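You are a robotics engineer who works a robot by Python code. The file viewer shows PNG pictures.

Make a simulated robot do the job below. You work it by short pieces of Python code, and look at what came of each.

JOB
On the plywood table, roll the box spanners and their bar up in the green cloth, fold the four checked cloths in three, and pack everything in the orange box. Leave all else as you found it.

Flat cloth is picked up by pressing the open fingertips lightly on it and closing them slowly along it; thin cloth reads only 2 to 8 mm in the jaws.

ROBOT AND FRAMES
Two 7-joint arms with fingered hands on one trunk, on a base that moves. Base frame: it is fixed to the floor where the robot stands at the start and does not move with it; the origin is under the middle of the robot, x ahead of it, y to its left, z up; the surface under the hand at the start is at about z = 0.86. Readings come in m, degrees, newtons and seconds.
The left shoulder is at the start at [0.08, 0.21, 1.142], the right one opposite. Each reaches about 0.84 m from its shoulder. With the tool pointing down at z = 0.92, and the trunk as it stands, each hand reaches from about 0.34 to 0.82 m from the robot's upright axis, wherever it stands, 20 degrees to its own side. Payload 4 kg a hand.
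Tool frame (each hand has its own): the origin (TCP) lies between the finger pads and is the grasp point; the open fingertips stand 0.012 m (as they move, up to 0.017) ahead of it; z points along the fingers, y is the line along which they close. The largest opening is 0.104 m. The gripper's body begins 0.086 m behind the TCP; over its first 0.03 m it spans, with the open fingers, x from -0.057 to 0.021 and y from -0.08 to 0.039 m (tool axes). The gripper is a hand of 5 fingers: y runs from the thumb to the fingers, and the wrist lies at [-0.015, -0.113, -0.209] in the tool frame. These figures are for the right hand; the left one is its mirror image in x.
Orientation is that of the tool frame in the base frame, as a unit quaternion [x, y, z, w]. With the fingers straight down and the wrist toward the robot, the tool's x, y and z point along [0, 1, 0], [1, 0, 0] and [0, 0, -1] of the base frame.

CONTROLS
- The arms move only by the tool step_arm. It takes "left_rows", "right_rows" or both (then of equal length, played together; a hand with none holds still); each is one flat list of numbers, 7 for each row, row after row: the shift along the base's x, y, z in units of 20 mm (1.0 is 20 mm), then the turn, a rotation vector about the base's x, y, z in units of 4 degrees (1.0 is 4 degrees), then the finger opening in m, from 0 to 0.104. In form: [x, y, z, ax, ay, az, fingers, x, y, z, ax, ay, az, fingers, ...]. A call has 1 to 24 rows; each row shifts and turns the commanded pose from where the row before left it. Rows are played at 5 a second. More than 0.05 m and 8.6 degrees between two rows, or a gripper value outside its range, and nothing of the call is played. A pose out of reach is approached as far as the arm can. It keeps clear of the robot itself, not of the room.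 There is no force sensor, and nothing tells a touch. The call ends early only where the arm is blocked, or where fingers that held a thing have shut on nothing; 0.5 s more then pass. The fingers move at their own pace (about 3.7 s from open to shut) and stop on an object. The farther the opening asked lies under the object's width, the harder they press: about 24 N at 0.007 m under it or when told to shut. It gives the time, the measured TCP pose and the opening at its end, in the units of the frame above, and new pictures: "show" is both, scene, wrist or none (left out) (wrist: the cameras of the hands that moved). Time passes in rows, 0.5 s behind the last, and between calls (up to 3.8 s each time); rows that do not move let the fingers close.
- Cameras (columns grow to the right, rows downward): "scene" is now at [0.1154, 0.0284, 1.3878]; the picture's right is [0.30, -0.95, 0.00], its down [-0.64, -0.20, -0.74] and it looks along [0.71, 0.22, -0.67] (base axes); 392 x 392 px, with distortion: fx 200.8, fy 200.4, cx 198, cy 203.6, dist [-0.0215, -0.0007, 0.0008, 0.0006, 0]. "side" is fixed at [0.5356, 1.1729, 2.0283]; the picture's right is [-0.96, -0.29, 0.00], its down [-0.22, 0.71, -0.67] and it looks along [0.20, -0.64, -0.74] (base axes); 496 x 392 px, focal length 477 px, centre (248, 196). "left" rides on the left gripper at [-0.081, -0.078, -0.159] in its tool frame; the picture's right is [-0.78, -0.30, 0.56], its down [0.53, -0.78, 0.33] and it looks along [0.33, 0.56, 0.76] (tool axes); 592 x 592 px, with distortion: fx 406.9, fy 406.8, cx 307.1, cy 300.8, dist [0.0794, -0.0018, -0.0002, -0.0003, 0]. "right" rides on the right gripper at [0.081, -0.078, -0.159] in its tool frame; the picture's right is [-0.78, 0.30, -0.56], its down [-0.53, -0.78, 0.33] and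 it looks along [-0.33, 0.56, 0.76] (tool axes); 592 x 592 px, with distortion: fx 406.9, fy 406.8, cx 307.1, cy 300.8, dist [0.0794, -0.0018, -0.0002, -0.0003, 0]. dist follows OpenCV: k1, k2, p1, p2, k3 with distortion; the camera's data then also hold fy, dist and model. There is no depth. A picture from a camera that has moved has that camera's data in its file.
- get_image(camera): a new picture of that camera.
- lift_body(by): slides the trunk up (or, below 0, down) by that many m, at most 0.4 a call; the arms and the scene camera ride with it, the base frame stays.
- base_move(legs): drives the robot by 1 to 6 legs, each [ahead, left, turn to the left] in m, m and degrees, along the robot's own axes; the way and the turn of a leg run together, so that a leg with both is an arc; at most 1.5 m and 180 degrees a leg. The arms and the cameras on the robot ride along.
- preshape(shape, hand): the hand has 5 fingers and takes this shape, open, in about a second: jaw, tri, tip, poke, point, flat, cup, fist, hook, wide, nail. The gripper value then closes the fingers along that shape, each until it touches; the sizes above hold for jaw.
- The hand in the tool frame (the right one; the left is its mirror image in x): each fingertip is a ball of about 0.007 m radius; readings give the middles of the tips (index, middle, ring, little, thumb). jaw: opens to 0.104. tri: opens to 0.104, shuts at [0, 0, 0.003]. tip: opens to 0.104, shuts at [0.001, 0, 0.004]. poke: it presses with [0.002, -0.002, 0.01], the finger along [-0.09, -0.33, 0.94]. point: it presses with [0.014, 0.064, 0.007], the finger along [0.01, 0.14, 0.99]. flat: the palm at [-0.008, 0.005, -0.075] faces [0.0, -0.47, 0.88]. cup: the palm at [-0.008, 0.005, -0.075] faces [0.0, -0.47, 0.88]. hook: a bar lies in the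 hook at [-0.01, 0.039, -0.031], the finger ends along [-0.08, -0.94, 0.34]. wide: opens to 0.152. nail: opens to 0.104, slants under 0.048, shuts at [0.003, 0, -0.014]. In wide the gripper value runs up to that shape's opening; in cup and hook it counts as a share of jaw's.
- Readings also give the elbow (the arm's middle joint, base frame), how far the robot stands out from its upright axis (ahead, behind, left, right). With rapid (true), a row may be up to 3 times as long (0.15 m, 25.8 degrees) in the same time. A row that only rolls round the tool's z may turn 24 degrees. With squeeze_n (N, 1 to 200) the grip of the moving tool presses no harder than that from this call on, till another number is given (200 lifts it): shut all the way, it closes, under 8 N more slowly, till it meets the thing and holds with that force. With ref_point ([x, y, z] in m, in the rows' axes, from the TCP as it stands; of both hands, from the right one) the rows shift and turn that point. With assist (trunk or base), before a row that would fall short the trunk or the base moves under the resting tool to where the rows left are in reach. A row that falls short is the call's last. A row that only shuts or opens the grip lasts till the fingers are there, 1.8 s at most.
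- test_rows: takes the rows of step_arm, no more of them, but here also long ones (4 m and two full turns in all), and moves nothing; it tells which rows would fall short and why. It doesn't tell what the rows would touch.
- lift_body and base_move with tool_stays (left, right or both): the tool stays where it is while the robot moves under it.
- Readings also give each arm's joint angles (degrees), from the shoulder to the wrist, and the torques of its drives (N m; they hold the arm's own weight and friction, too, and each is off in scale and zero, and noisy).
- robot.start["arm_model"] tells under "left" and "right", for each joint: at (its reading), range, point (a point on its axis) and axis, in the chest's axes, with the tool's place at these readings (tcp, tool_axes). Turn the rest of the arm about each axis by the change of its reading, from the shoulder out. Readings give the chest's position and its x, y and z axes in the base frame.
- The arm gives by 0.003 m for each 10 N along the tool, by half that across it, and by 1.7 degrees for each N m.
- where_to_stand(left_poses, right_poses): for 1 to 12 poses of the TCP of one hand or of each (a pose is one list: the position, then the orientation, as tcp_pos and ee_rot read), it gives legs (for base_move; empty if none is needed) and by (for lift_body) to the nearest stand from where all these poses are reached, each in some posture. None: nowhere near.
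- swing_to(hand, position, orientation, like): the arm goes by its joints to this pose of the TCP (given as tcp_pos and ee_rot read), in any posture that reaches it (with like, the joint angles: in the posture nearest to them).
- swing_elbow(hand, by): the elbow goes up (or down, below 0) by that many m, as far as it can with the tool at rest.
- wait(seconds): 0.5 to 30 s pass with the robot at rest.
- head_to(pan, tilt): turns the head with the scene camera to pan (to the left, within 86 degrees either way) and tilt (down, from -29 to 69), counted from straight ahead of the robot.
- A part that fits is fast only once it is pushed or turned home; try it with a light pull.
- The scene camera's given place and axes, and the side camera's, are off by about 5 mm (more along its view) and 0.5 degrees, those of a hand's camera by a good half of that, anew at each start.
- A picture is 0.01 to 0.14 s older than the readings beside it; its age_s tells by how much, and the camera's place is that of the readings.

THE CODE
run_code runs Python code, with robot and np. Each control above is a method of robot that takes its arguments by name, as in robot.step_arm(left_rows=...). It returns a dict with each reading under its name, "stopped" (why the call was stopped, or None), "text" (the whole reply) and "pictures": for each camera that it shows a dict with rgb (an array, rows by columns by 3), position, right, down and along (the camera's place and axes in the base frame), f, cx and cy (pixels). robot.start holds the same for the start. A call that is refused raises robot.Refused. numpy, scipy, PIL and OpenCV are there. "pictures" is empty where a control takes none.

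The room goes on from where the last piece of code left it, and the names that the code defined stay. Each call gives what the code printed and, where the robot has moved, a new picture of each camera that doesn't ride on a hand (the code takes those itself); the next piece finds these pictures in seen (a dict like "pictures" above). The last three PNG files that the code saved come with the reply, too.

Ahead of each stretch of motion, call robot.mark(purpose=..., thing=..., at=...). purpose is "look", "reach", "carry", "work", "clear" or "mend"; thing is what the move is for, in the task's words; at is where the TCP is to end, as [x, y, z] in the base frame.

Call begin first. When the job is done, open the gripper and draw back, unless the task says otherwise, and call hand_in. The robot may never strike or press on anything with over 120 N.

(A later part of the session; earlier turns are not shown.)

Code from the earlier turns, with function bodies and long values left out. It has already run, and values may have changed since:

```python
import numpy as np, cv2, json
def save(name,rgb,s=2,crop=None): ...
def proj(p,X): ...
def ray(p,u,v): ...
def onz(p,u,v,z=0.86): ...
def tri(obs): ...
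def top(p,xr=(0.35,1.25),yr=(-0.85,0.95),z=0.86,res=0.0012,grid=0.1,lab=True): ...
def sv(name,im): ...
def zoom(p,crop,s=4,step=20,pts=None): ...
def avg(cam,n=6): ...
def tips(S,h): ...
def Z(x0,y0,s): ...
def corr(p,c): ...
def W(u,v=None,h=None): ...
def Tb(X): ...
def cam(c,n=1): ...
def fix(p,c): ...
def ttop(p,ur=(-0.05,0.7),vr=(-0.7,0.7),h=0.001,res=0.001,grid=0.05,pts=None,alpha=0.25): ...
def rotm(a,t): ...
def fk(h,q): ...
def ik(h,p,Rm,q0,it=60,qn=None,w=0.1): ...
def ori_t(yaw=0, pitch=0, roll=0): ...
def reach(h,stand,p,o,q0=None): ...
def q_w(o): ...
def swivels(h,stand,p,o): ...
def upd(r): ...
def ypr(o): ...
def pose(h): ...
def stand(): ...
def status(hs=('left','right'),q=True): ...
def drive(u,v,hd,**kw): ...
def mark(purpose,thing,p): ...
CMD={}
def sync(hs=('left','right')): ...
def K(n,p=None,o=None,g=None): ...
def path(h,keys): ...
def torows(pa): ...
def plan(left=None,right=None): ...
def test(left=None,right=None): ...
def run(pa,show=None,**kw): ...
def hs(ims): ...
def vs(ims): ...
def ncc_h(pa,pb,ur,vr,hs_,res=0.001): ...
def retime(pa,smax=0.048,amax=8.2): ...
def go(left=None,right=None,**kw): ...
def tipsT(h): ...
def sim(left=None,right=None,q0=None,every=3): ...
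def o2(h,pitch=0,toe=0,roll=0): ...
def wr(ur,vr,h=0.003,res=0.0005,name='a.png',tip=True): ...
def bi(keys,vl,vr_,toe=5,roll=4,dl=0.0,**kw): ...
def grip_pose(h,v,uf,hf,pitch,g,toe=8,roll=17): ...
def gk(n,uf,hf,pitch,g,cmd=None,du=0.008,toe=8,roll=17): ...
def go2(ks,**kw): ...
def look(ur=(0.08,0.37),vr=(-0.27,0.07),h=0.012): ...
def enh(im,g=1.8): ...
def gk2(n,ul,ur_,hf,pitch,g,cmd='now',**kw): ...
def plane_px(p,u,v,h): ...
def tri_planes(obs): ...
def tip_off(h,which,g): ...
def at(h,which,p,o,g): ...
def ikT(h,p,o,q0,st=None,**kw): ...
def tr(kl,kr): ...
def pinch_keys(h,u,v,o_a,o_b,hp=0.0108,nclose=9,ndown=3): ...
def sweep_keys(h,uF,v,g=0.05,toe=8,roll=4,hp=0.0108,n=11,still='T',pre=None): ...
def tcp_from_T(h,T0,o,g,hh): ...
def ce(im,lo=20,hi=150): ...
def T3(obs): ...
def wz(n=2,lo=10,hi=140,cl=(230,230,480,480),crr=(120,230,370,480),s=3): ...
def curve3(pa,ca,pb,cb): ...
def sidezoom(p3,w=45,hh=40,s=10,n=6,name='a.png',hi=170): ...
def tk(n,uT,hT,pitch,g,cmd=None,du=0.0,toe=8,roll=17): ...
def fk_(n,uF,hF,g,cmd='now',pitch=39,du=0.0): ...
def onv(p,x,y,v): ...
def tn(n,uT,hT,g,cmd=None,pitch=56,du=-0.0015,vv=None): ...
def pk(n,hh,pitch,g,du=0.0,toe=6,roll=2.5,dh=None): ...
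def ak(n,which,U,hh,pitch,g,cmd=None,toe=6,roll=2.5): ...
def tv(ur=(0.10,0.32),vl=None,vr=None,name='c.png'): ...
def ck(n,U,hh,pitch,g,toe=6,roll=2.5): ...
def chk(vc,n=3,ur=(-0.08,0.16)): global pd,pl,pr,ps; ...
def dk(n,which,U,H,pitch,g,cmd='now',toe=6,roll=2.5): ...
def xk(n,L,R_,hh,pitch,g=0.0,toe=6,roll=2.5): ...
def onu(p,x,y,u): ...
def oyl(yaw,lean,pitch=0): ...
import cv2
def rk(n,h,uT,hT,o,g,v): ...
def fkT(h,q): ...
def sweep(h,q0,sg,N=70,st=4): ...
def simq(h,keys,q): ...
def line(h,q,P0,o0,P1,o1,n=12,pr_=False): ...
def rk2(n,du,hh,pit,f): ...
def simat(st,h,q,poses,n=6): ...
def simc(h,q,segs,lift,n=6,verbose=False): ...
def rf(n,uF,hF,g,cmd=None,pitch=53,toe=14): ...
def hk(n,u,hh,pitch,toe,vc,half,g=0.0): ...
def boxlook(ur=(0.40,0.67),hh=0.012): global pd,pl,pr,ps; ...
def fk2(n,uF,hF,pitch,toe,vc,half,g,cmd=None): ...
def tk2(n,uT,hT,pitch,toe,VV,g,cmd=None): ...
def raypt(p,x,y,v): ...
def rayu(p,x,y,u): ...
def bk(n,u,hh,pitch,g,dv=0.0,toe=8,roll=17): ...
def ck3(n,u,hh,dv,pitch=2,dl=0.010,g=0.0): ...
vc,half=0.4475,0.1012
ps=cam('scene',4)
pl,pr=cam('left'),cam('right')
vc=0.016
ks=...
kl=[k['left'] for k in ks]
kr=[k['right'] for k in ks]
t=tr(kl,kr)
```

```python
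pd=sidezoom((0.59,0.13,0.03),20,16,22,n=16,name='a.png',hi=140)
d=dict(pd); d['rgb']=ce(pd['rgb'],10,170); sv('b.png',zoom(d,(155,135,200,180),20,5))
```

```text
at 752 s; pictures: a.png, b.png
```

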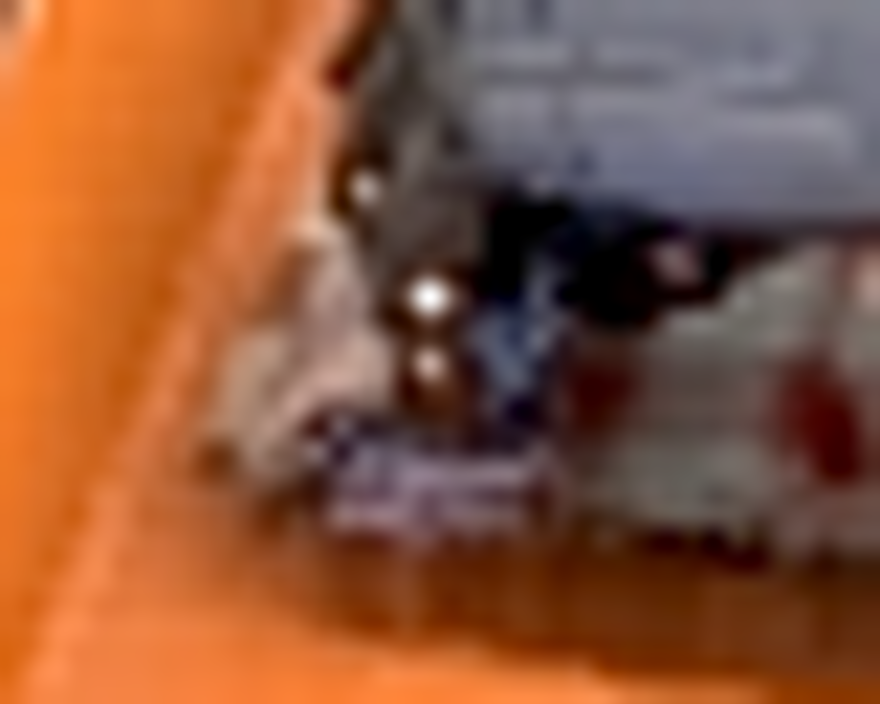

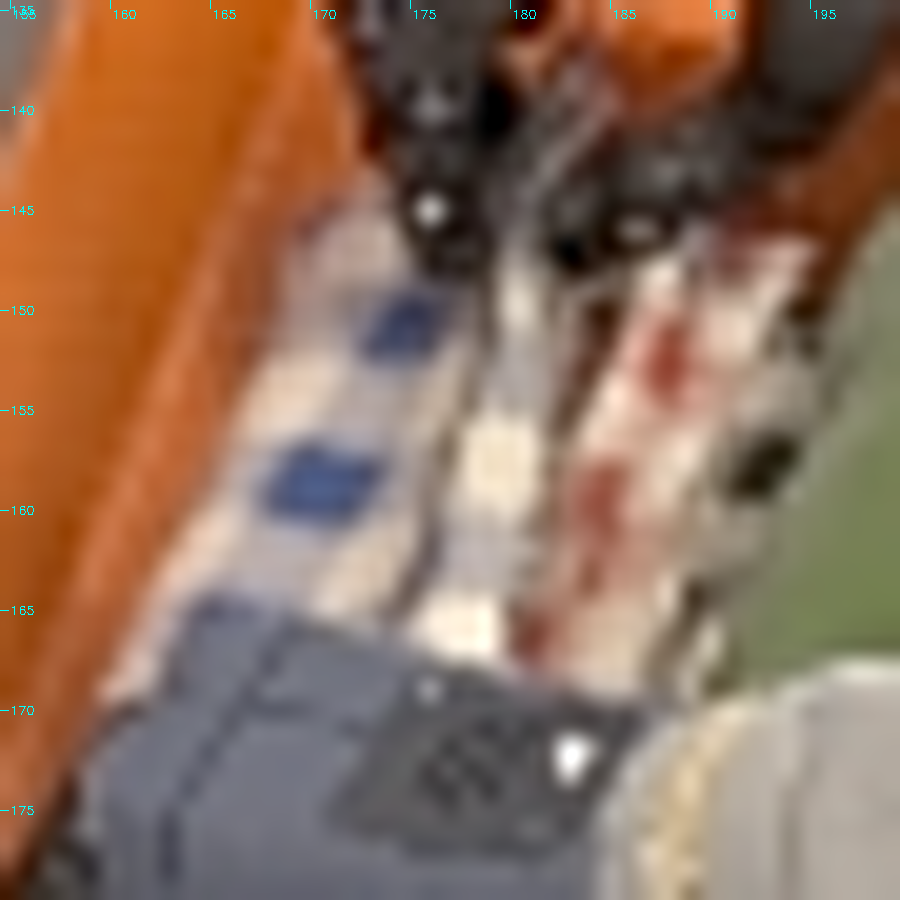

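```python
mark('carry','blue checked cloth',(0.552,vc,0.055))
go2([hk(4,0.552,0.055,28,10,vc,half)])
boxlook(hh=0.04)
d=dict(pd); d['rgb']=ce(pd['rgb'],10,170); sv('c.png',zoom(d,(140,135,205,210),13,5))
```

```text
left at [0.5528 0.1166 0.0556] [-10.   27.8   0.2] err mm [ 0.8 -0.6  0.6] deg 0.3 open 0.0 q [24, 74, -85, 63, 24, -36, 57] elb [0.14 0.37 0.2 ]
right at [ 0.5524 -0.0849  0.0547] [ 9.7 28.   0.3] err mm [ 0.4  0.3 -0.3] deg 0.3 open 0.006 q [26, 74, -86, 63, 26, -33, 55] elb [ 0.13 -0.33  0.2 ]
at 754 s; pictures: scene, side, a.png, b.png, c.png
```

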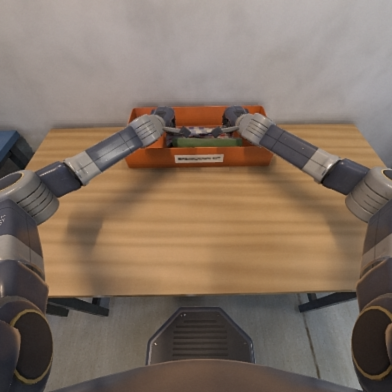

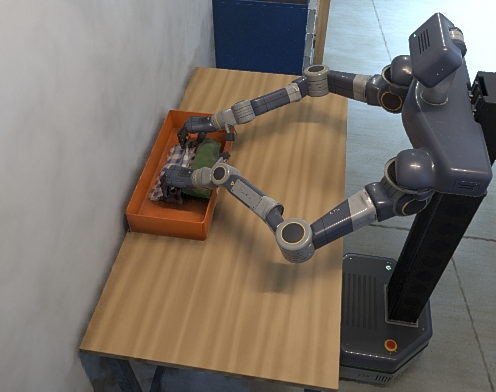

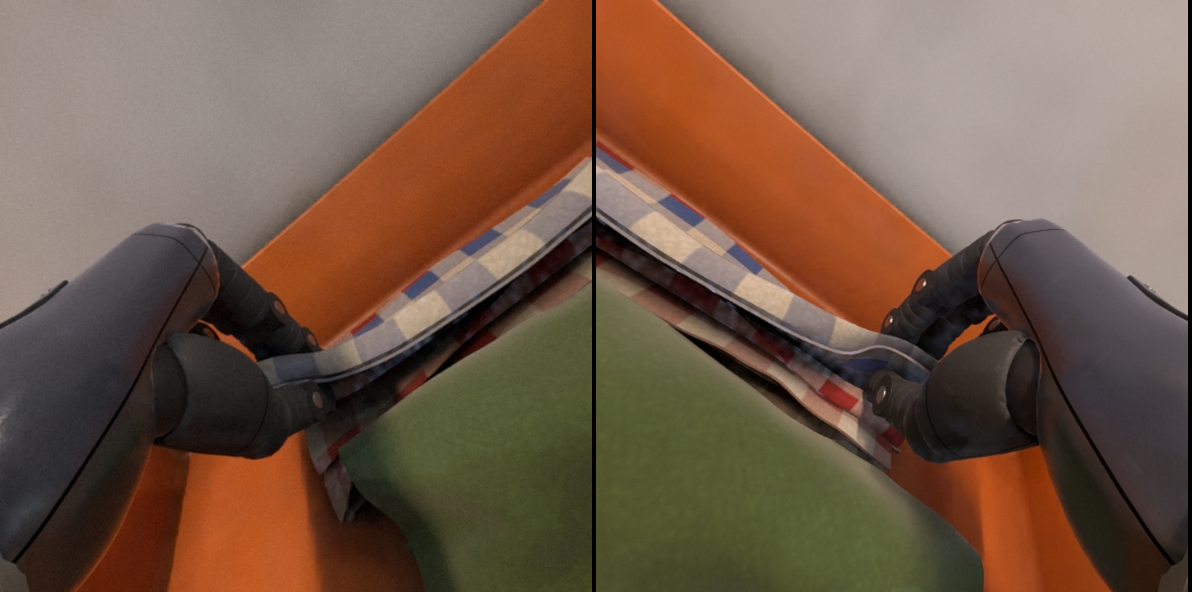

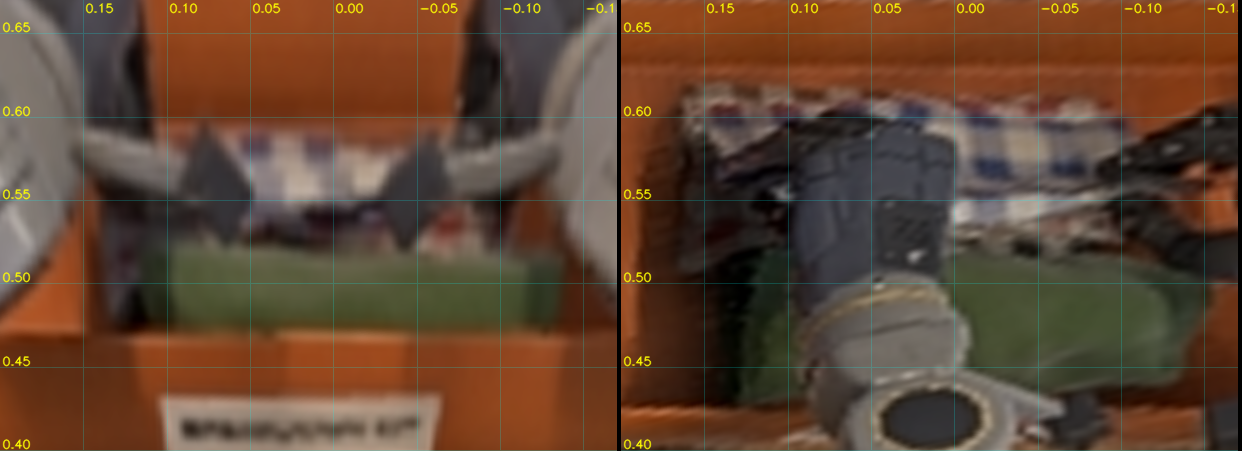

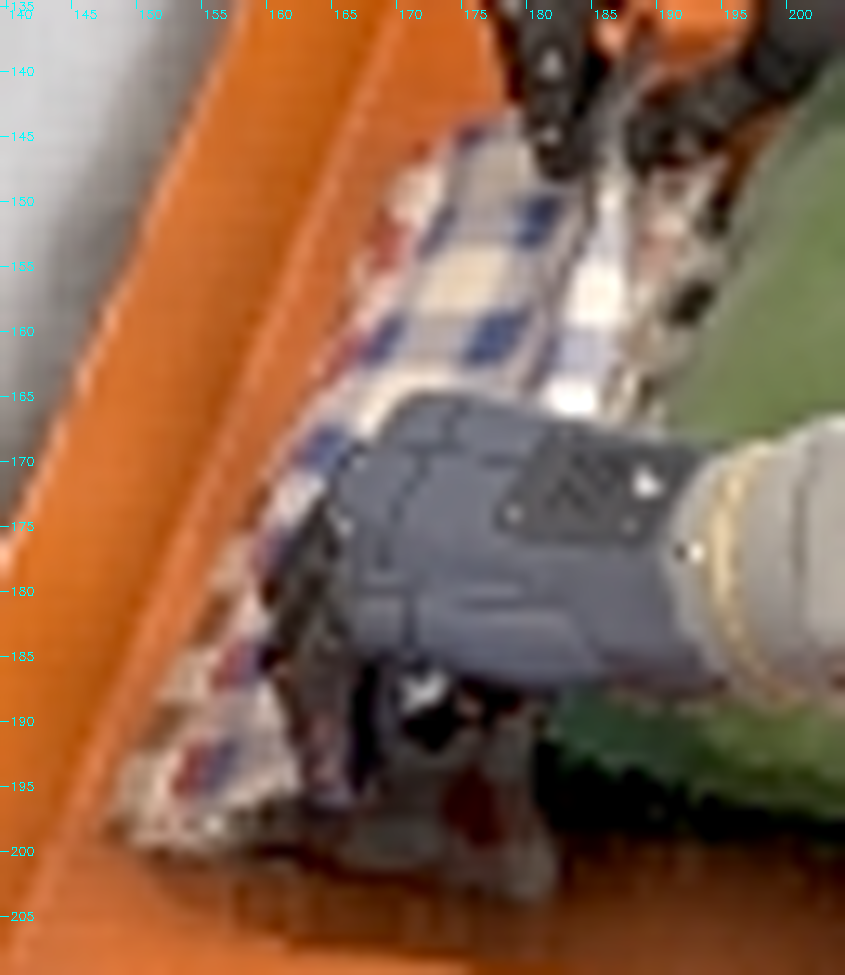

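```python
mark('clear','blue checked cloth',(0.50,vc,0.125))
go2([fk2(3,0.558,0.066,25,10,vc,half,0.018),fk2(3,0.539,0.075,21,10,vc,half,0.026),hk(3,0.50,0.125,17,9,vc,half,0.04)])
boxlook(hh=0.04)
```

```text
left at [0.5005 0.1167 0.1256] [-9.2 17.  -0. ] err mm [ 0.5 -0.5  0.6] deg 0.2 open 0.0382 q [27, 87, -84, 73, 47, -54, 48] elb [0.14 0.39 0.27]
right at [ 0.5002 -0.0853  0.1247] [ 8.9 16.8  0.2] err mm [ 0.2 -0.1 -0.3] deg 0.3 open 0.0413 q [29, 87, -84, 73, 50, -52, 46] elb [ 0.13 -0.35  0.27]
at 757 s; pictures: scene, side, a.png, b.png, c.png
```

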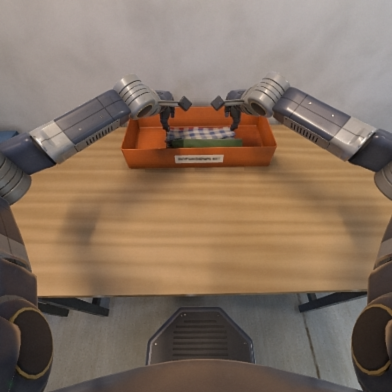

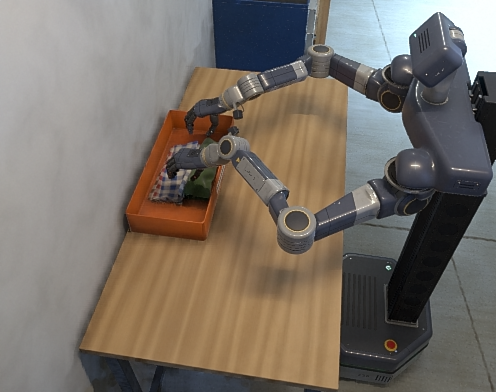

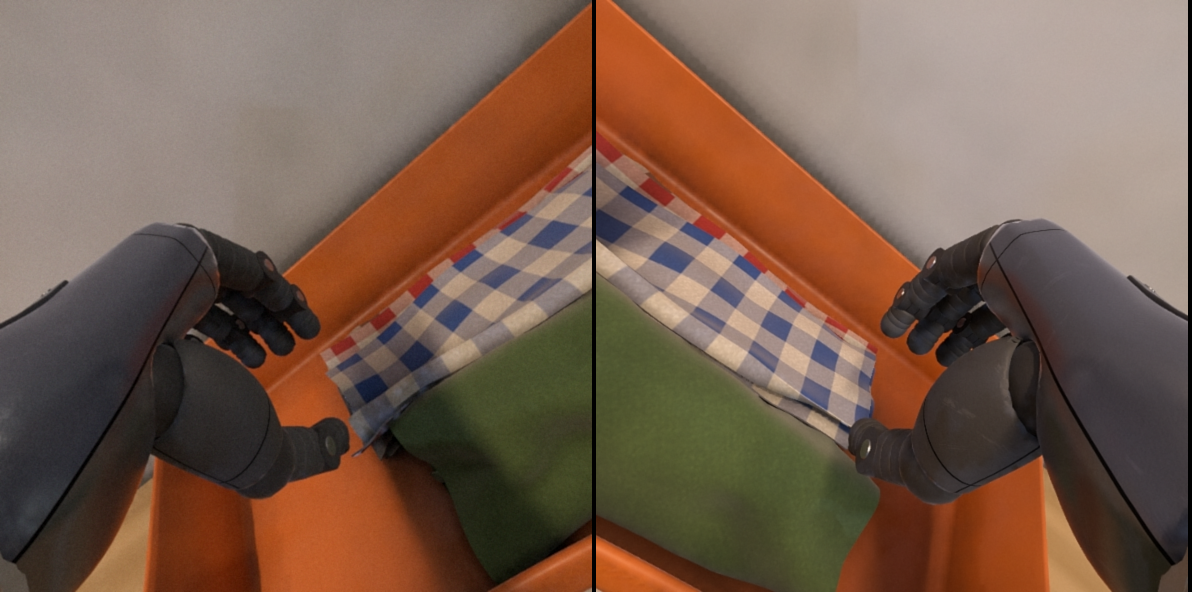

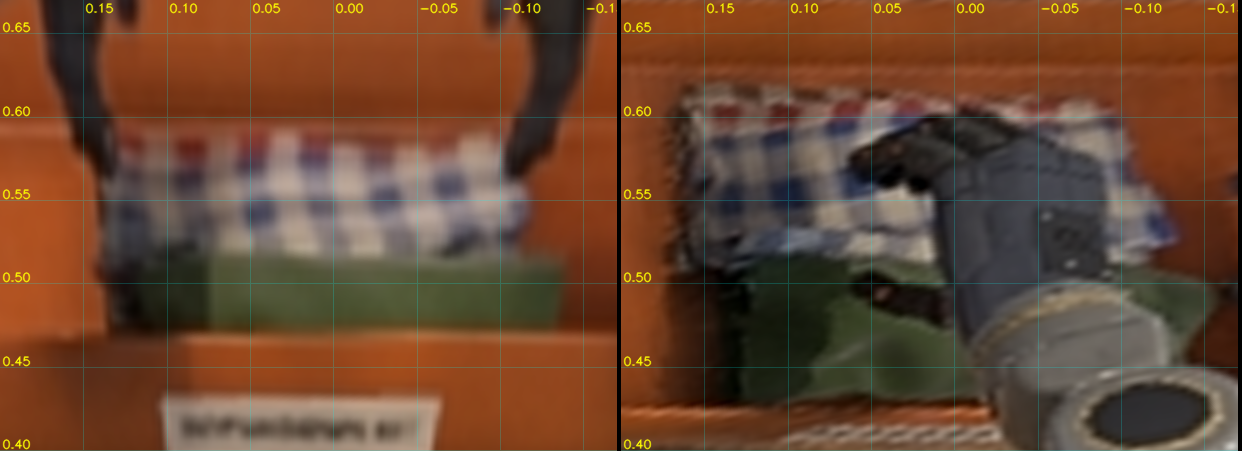

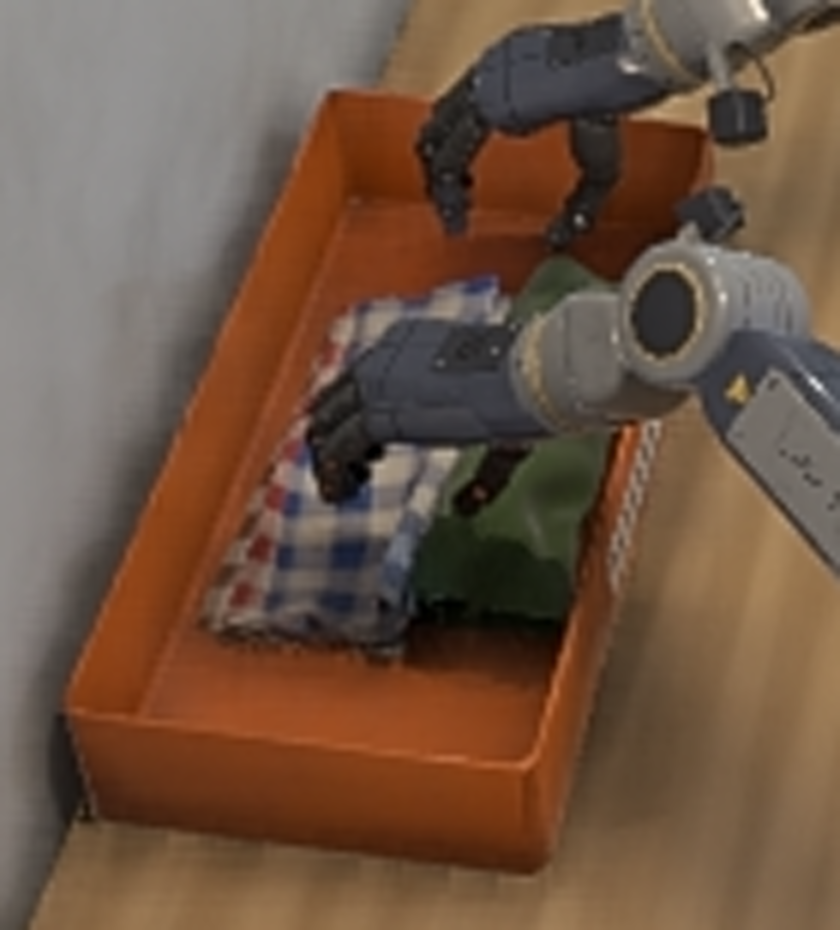

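```python
pl,pr=cam('left',4),cam('right',4)
a=dict(pl); a['rgb']=ce(pl['rgb'],0,120); b=dict(pr); b['rgb']=ce(pr['rgb'],0,180)
sv('a.png',hs([zoom(a,(320,330,560,592),3,20),zoom(b,(100,330,340,592),3,20)]))
mark('clear','orange box',(0.24,vc,0.19))
go2([hk(3,0.43,0.17,18,9,vc,0.12,0.06),hk(5,0.25,0.19,20,8,vc,0.19,0.09)])
ps=cam('scene',10); pd=cam('side',14)
d=dict(pd); d['rgb']=ce(pd['rgb'],5,180); sv('b.png',zoom(d,(135,125,235,220),10,10))
e=dict(ps); e['rgb']=ce(ps['rgb'],5,220); sv('c.png',zoom(e,(115,95,285,175),7,20))
```

```text
left at [0.2511 0.2054 0.1897] [-8.2 20.   0.1] err mm [ 1.1 -0.6 -0.3] deg 0.2 open 0.0907 q [68, 91, -69, 132, 57, -74, 60] elb [-0.02  0.52  0.28]
right at [ 0.2512 -0.1745  0.1895] [ 8.4 19.6 -0.1] err mm [ 1.2 -0.5 -0.5] deg 0.5 open 0.089 q [73, 91, -69, 131, 60, -68, 54] elb [-0.06 -0.48  0.28]
at 759 s; pictures: scene, side, a.png, b.png, c.png
```

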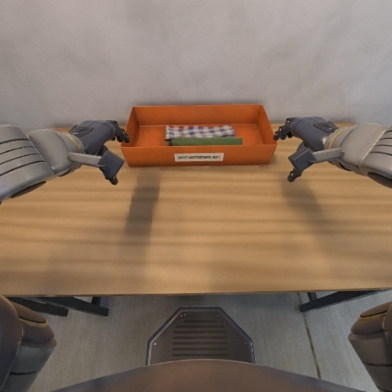

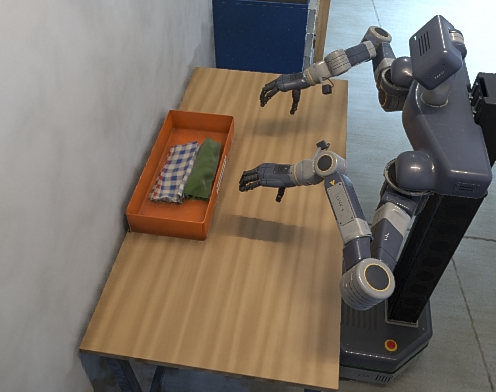

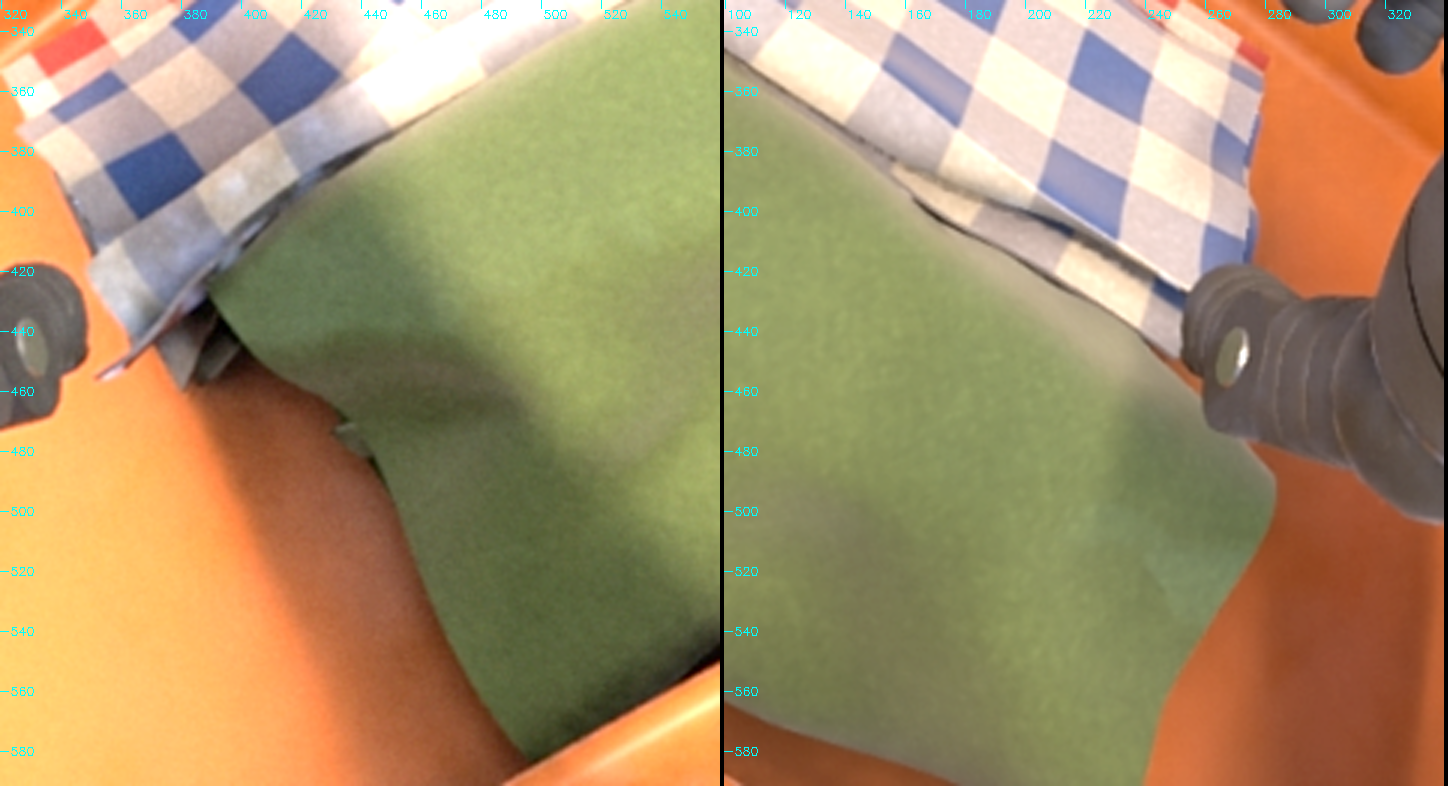

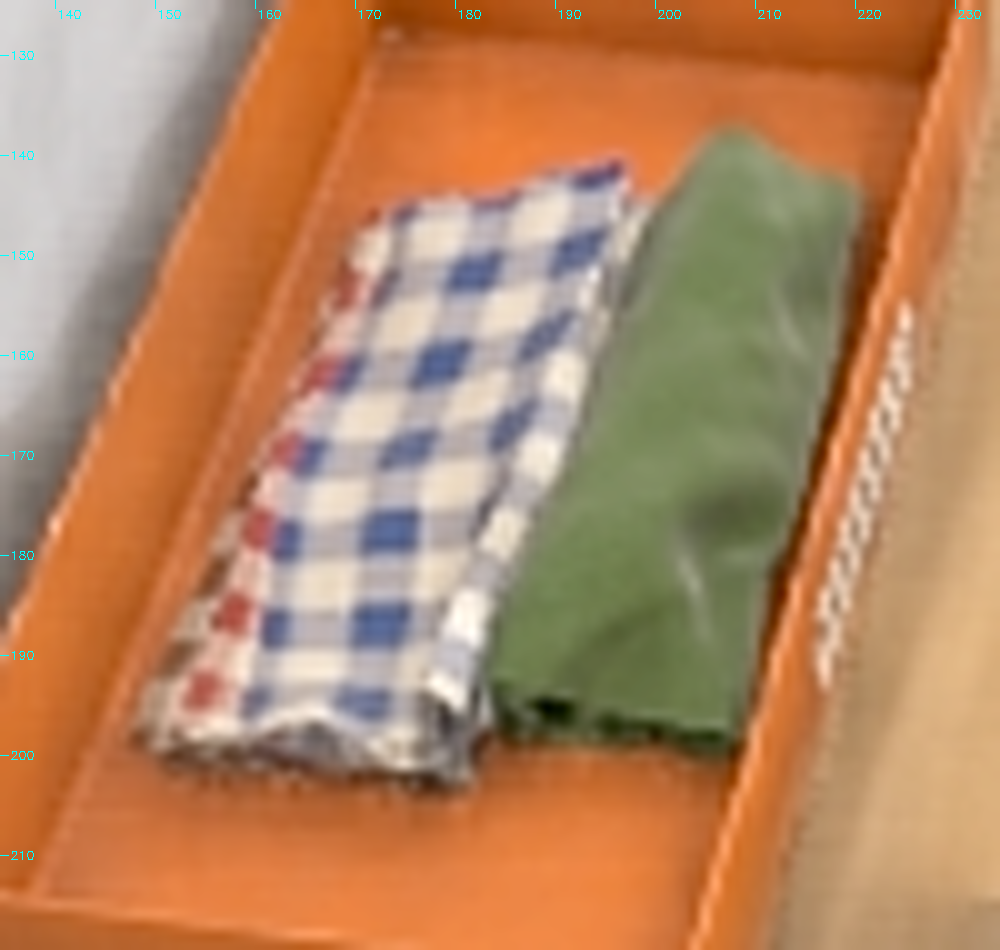

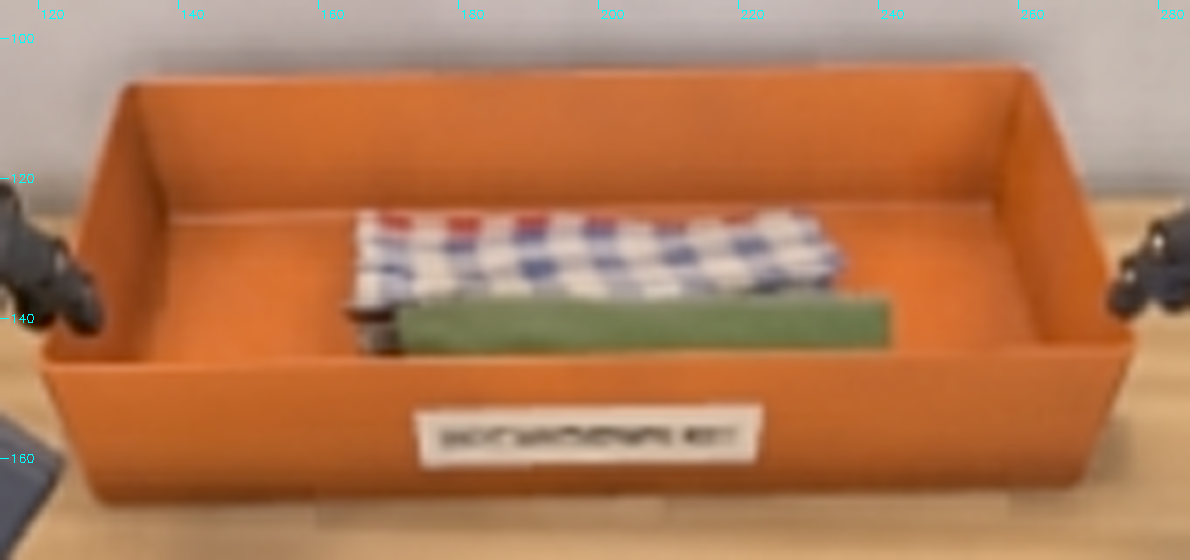

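```python
print('blue top corner',T3([(pd,196.5,141),(ps,234.5,131)]))
print('roll top right',T3([(pd,207.5,137.5),(ps,241.3,137.3)]))
p0=robot.start['pictures']['side']
sv('a.png',hs([zoom(p0,(115,95,255,250),4,20),zoom(pd,(115,95,255,250),4,20)]))
df=np.abs(cv2.GaussianBlur(p0['rgb'],(3,3),0).astype(float)*pd['rgb'][:100,:100].mean()/p0['rgb'][:100,:100].mean()-cv2.GaussianBlur(pd['rgb'],(3,3),0).astype(float)).mean(2)
sv('b.png',cv2.resize(np.clip(df*4,0,255).astype(np.uint8),None,fx=2,fy=2))
status(q=False)
```

```text
blue top corner (array([ 0.5214, -0.1099,  0.0596]), array([0.0008, 0.0008]))
roll top right (array([ 0.4859, -0.1301,  0.061 ]), array([0.0009, 0.0009]))
left [0.2511 0.2054 0.1897] [-8.2 20.   0.1] open 0.0907 elb [-0.02  0.52  0.28] 
right [ 0.2512 -0.1745  0.1895] [ 8.4 19.6 -0.1] open 0.089 elb [-0.06 -0.48  0.28] 
t 758.7 stand [-0.2    0.027 -0.4   -0.005] stopped None
at 759 s; pictures: a.png, b.png
```

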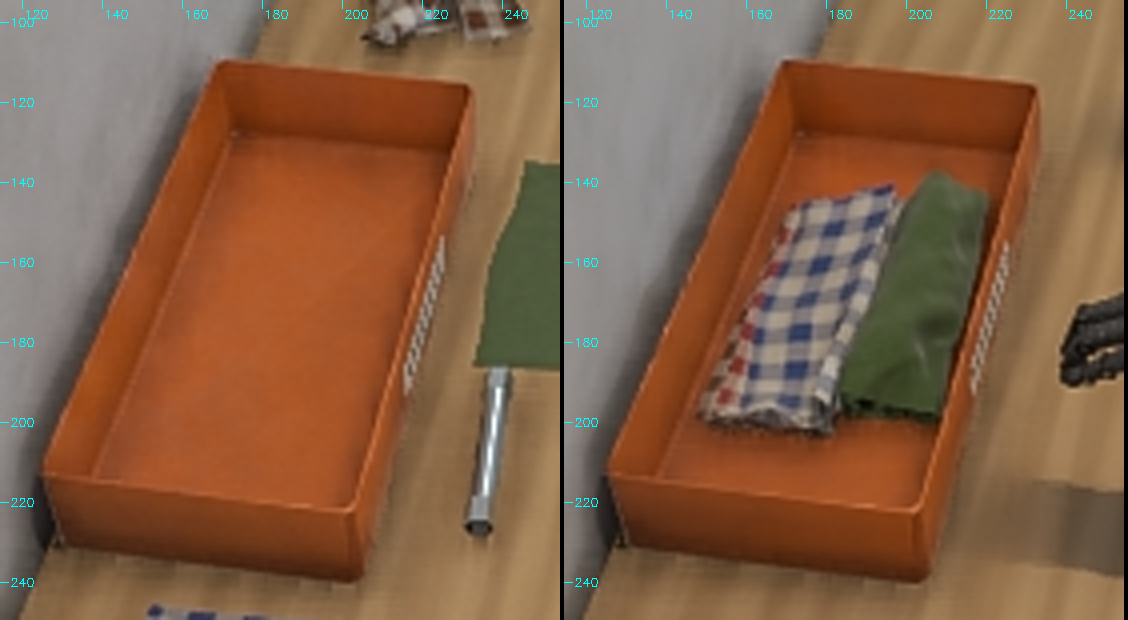

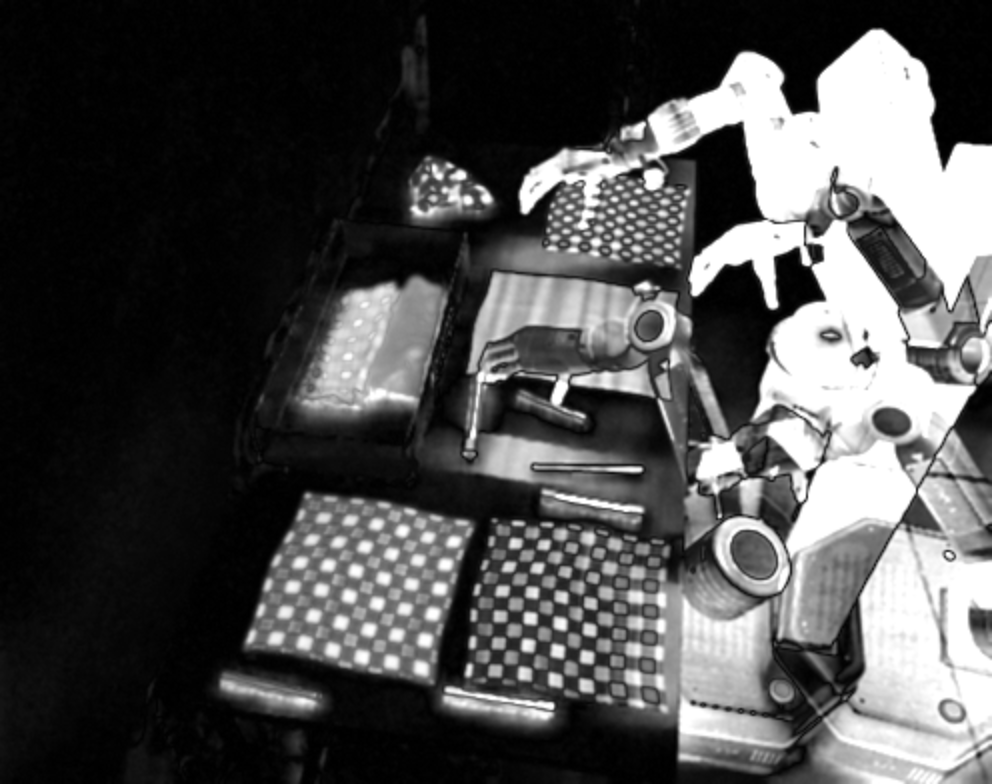

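Request:
hand_in()

```text
Handed in.
```

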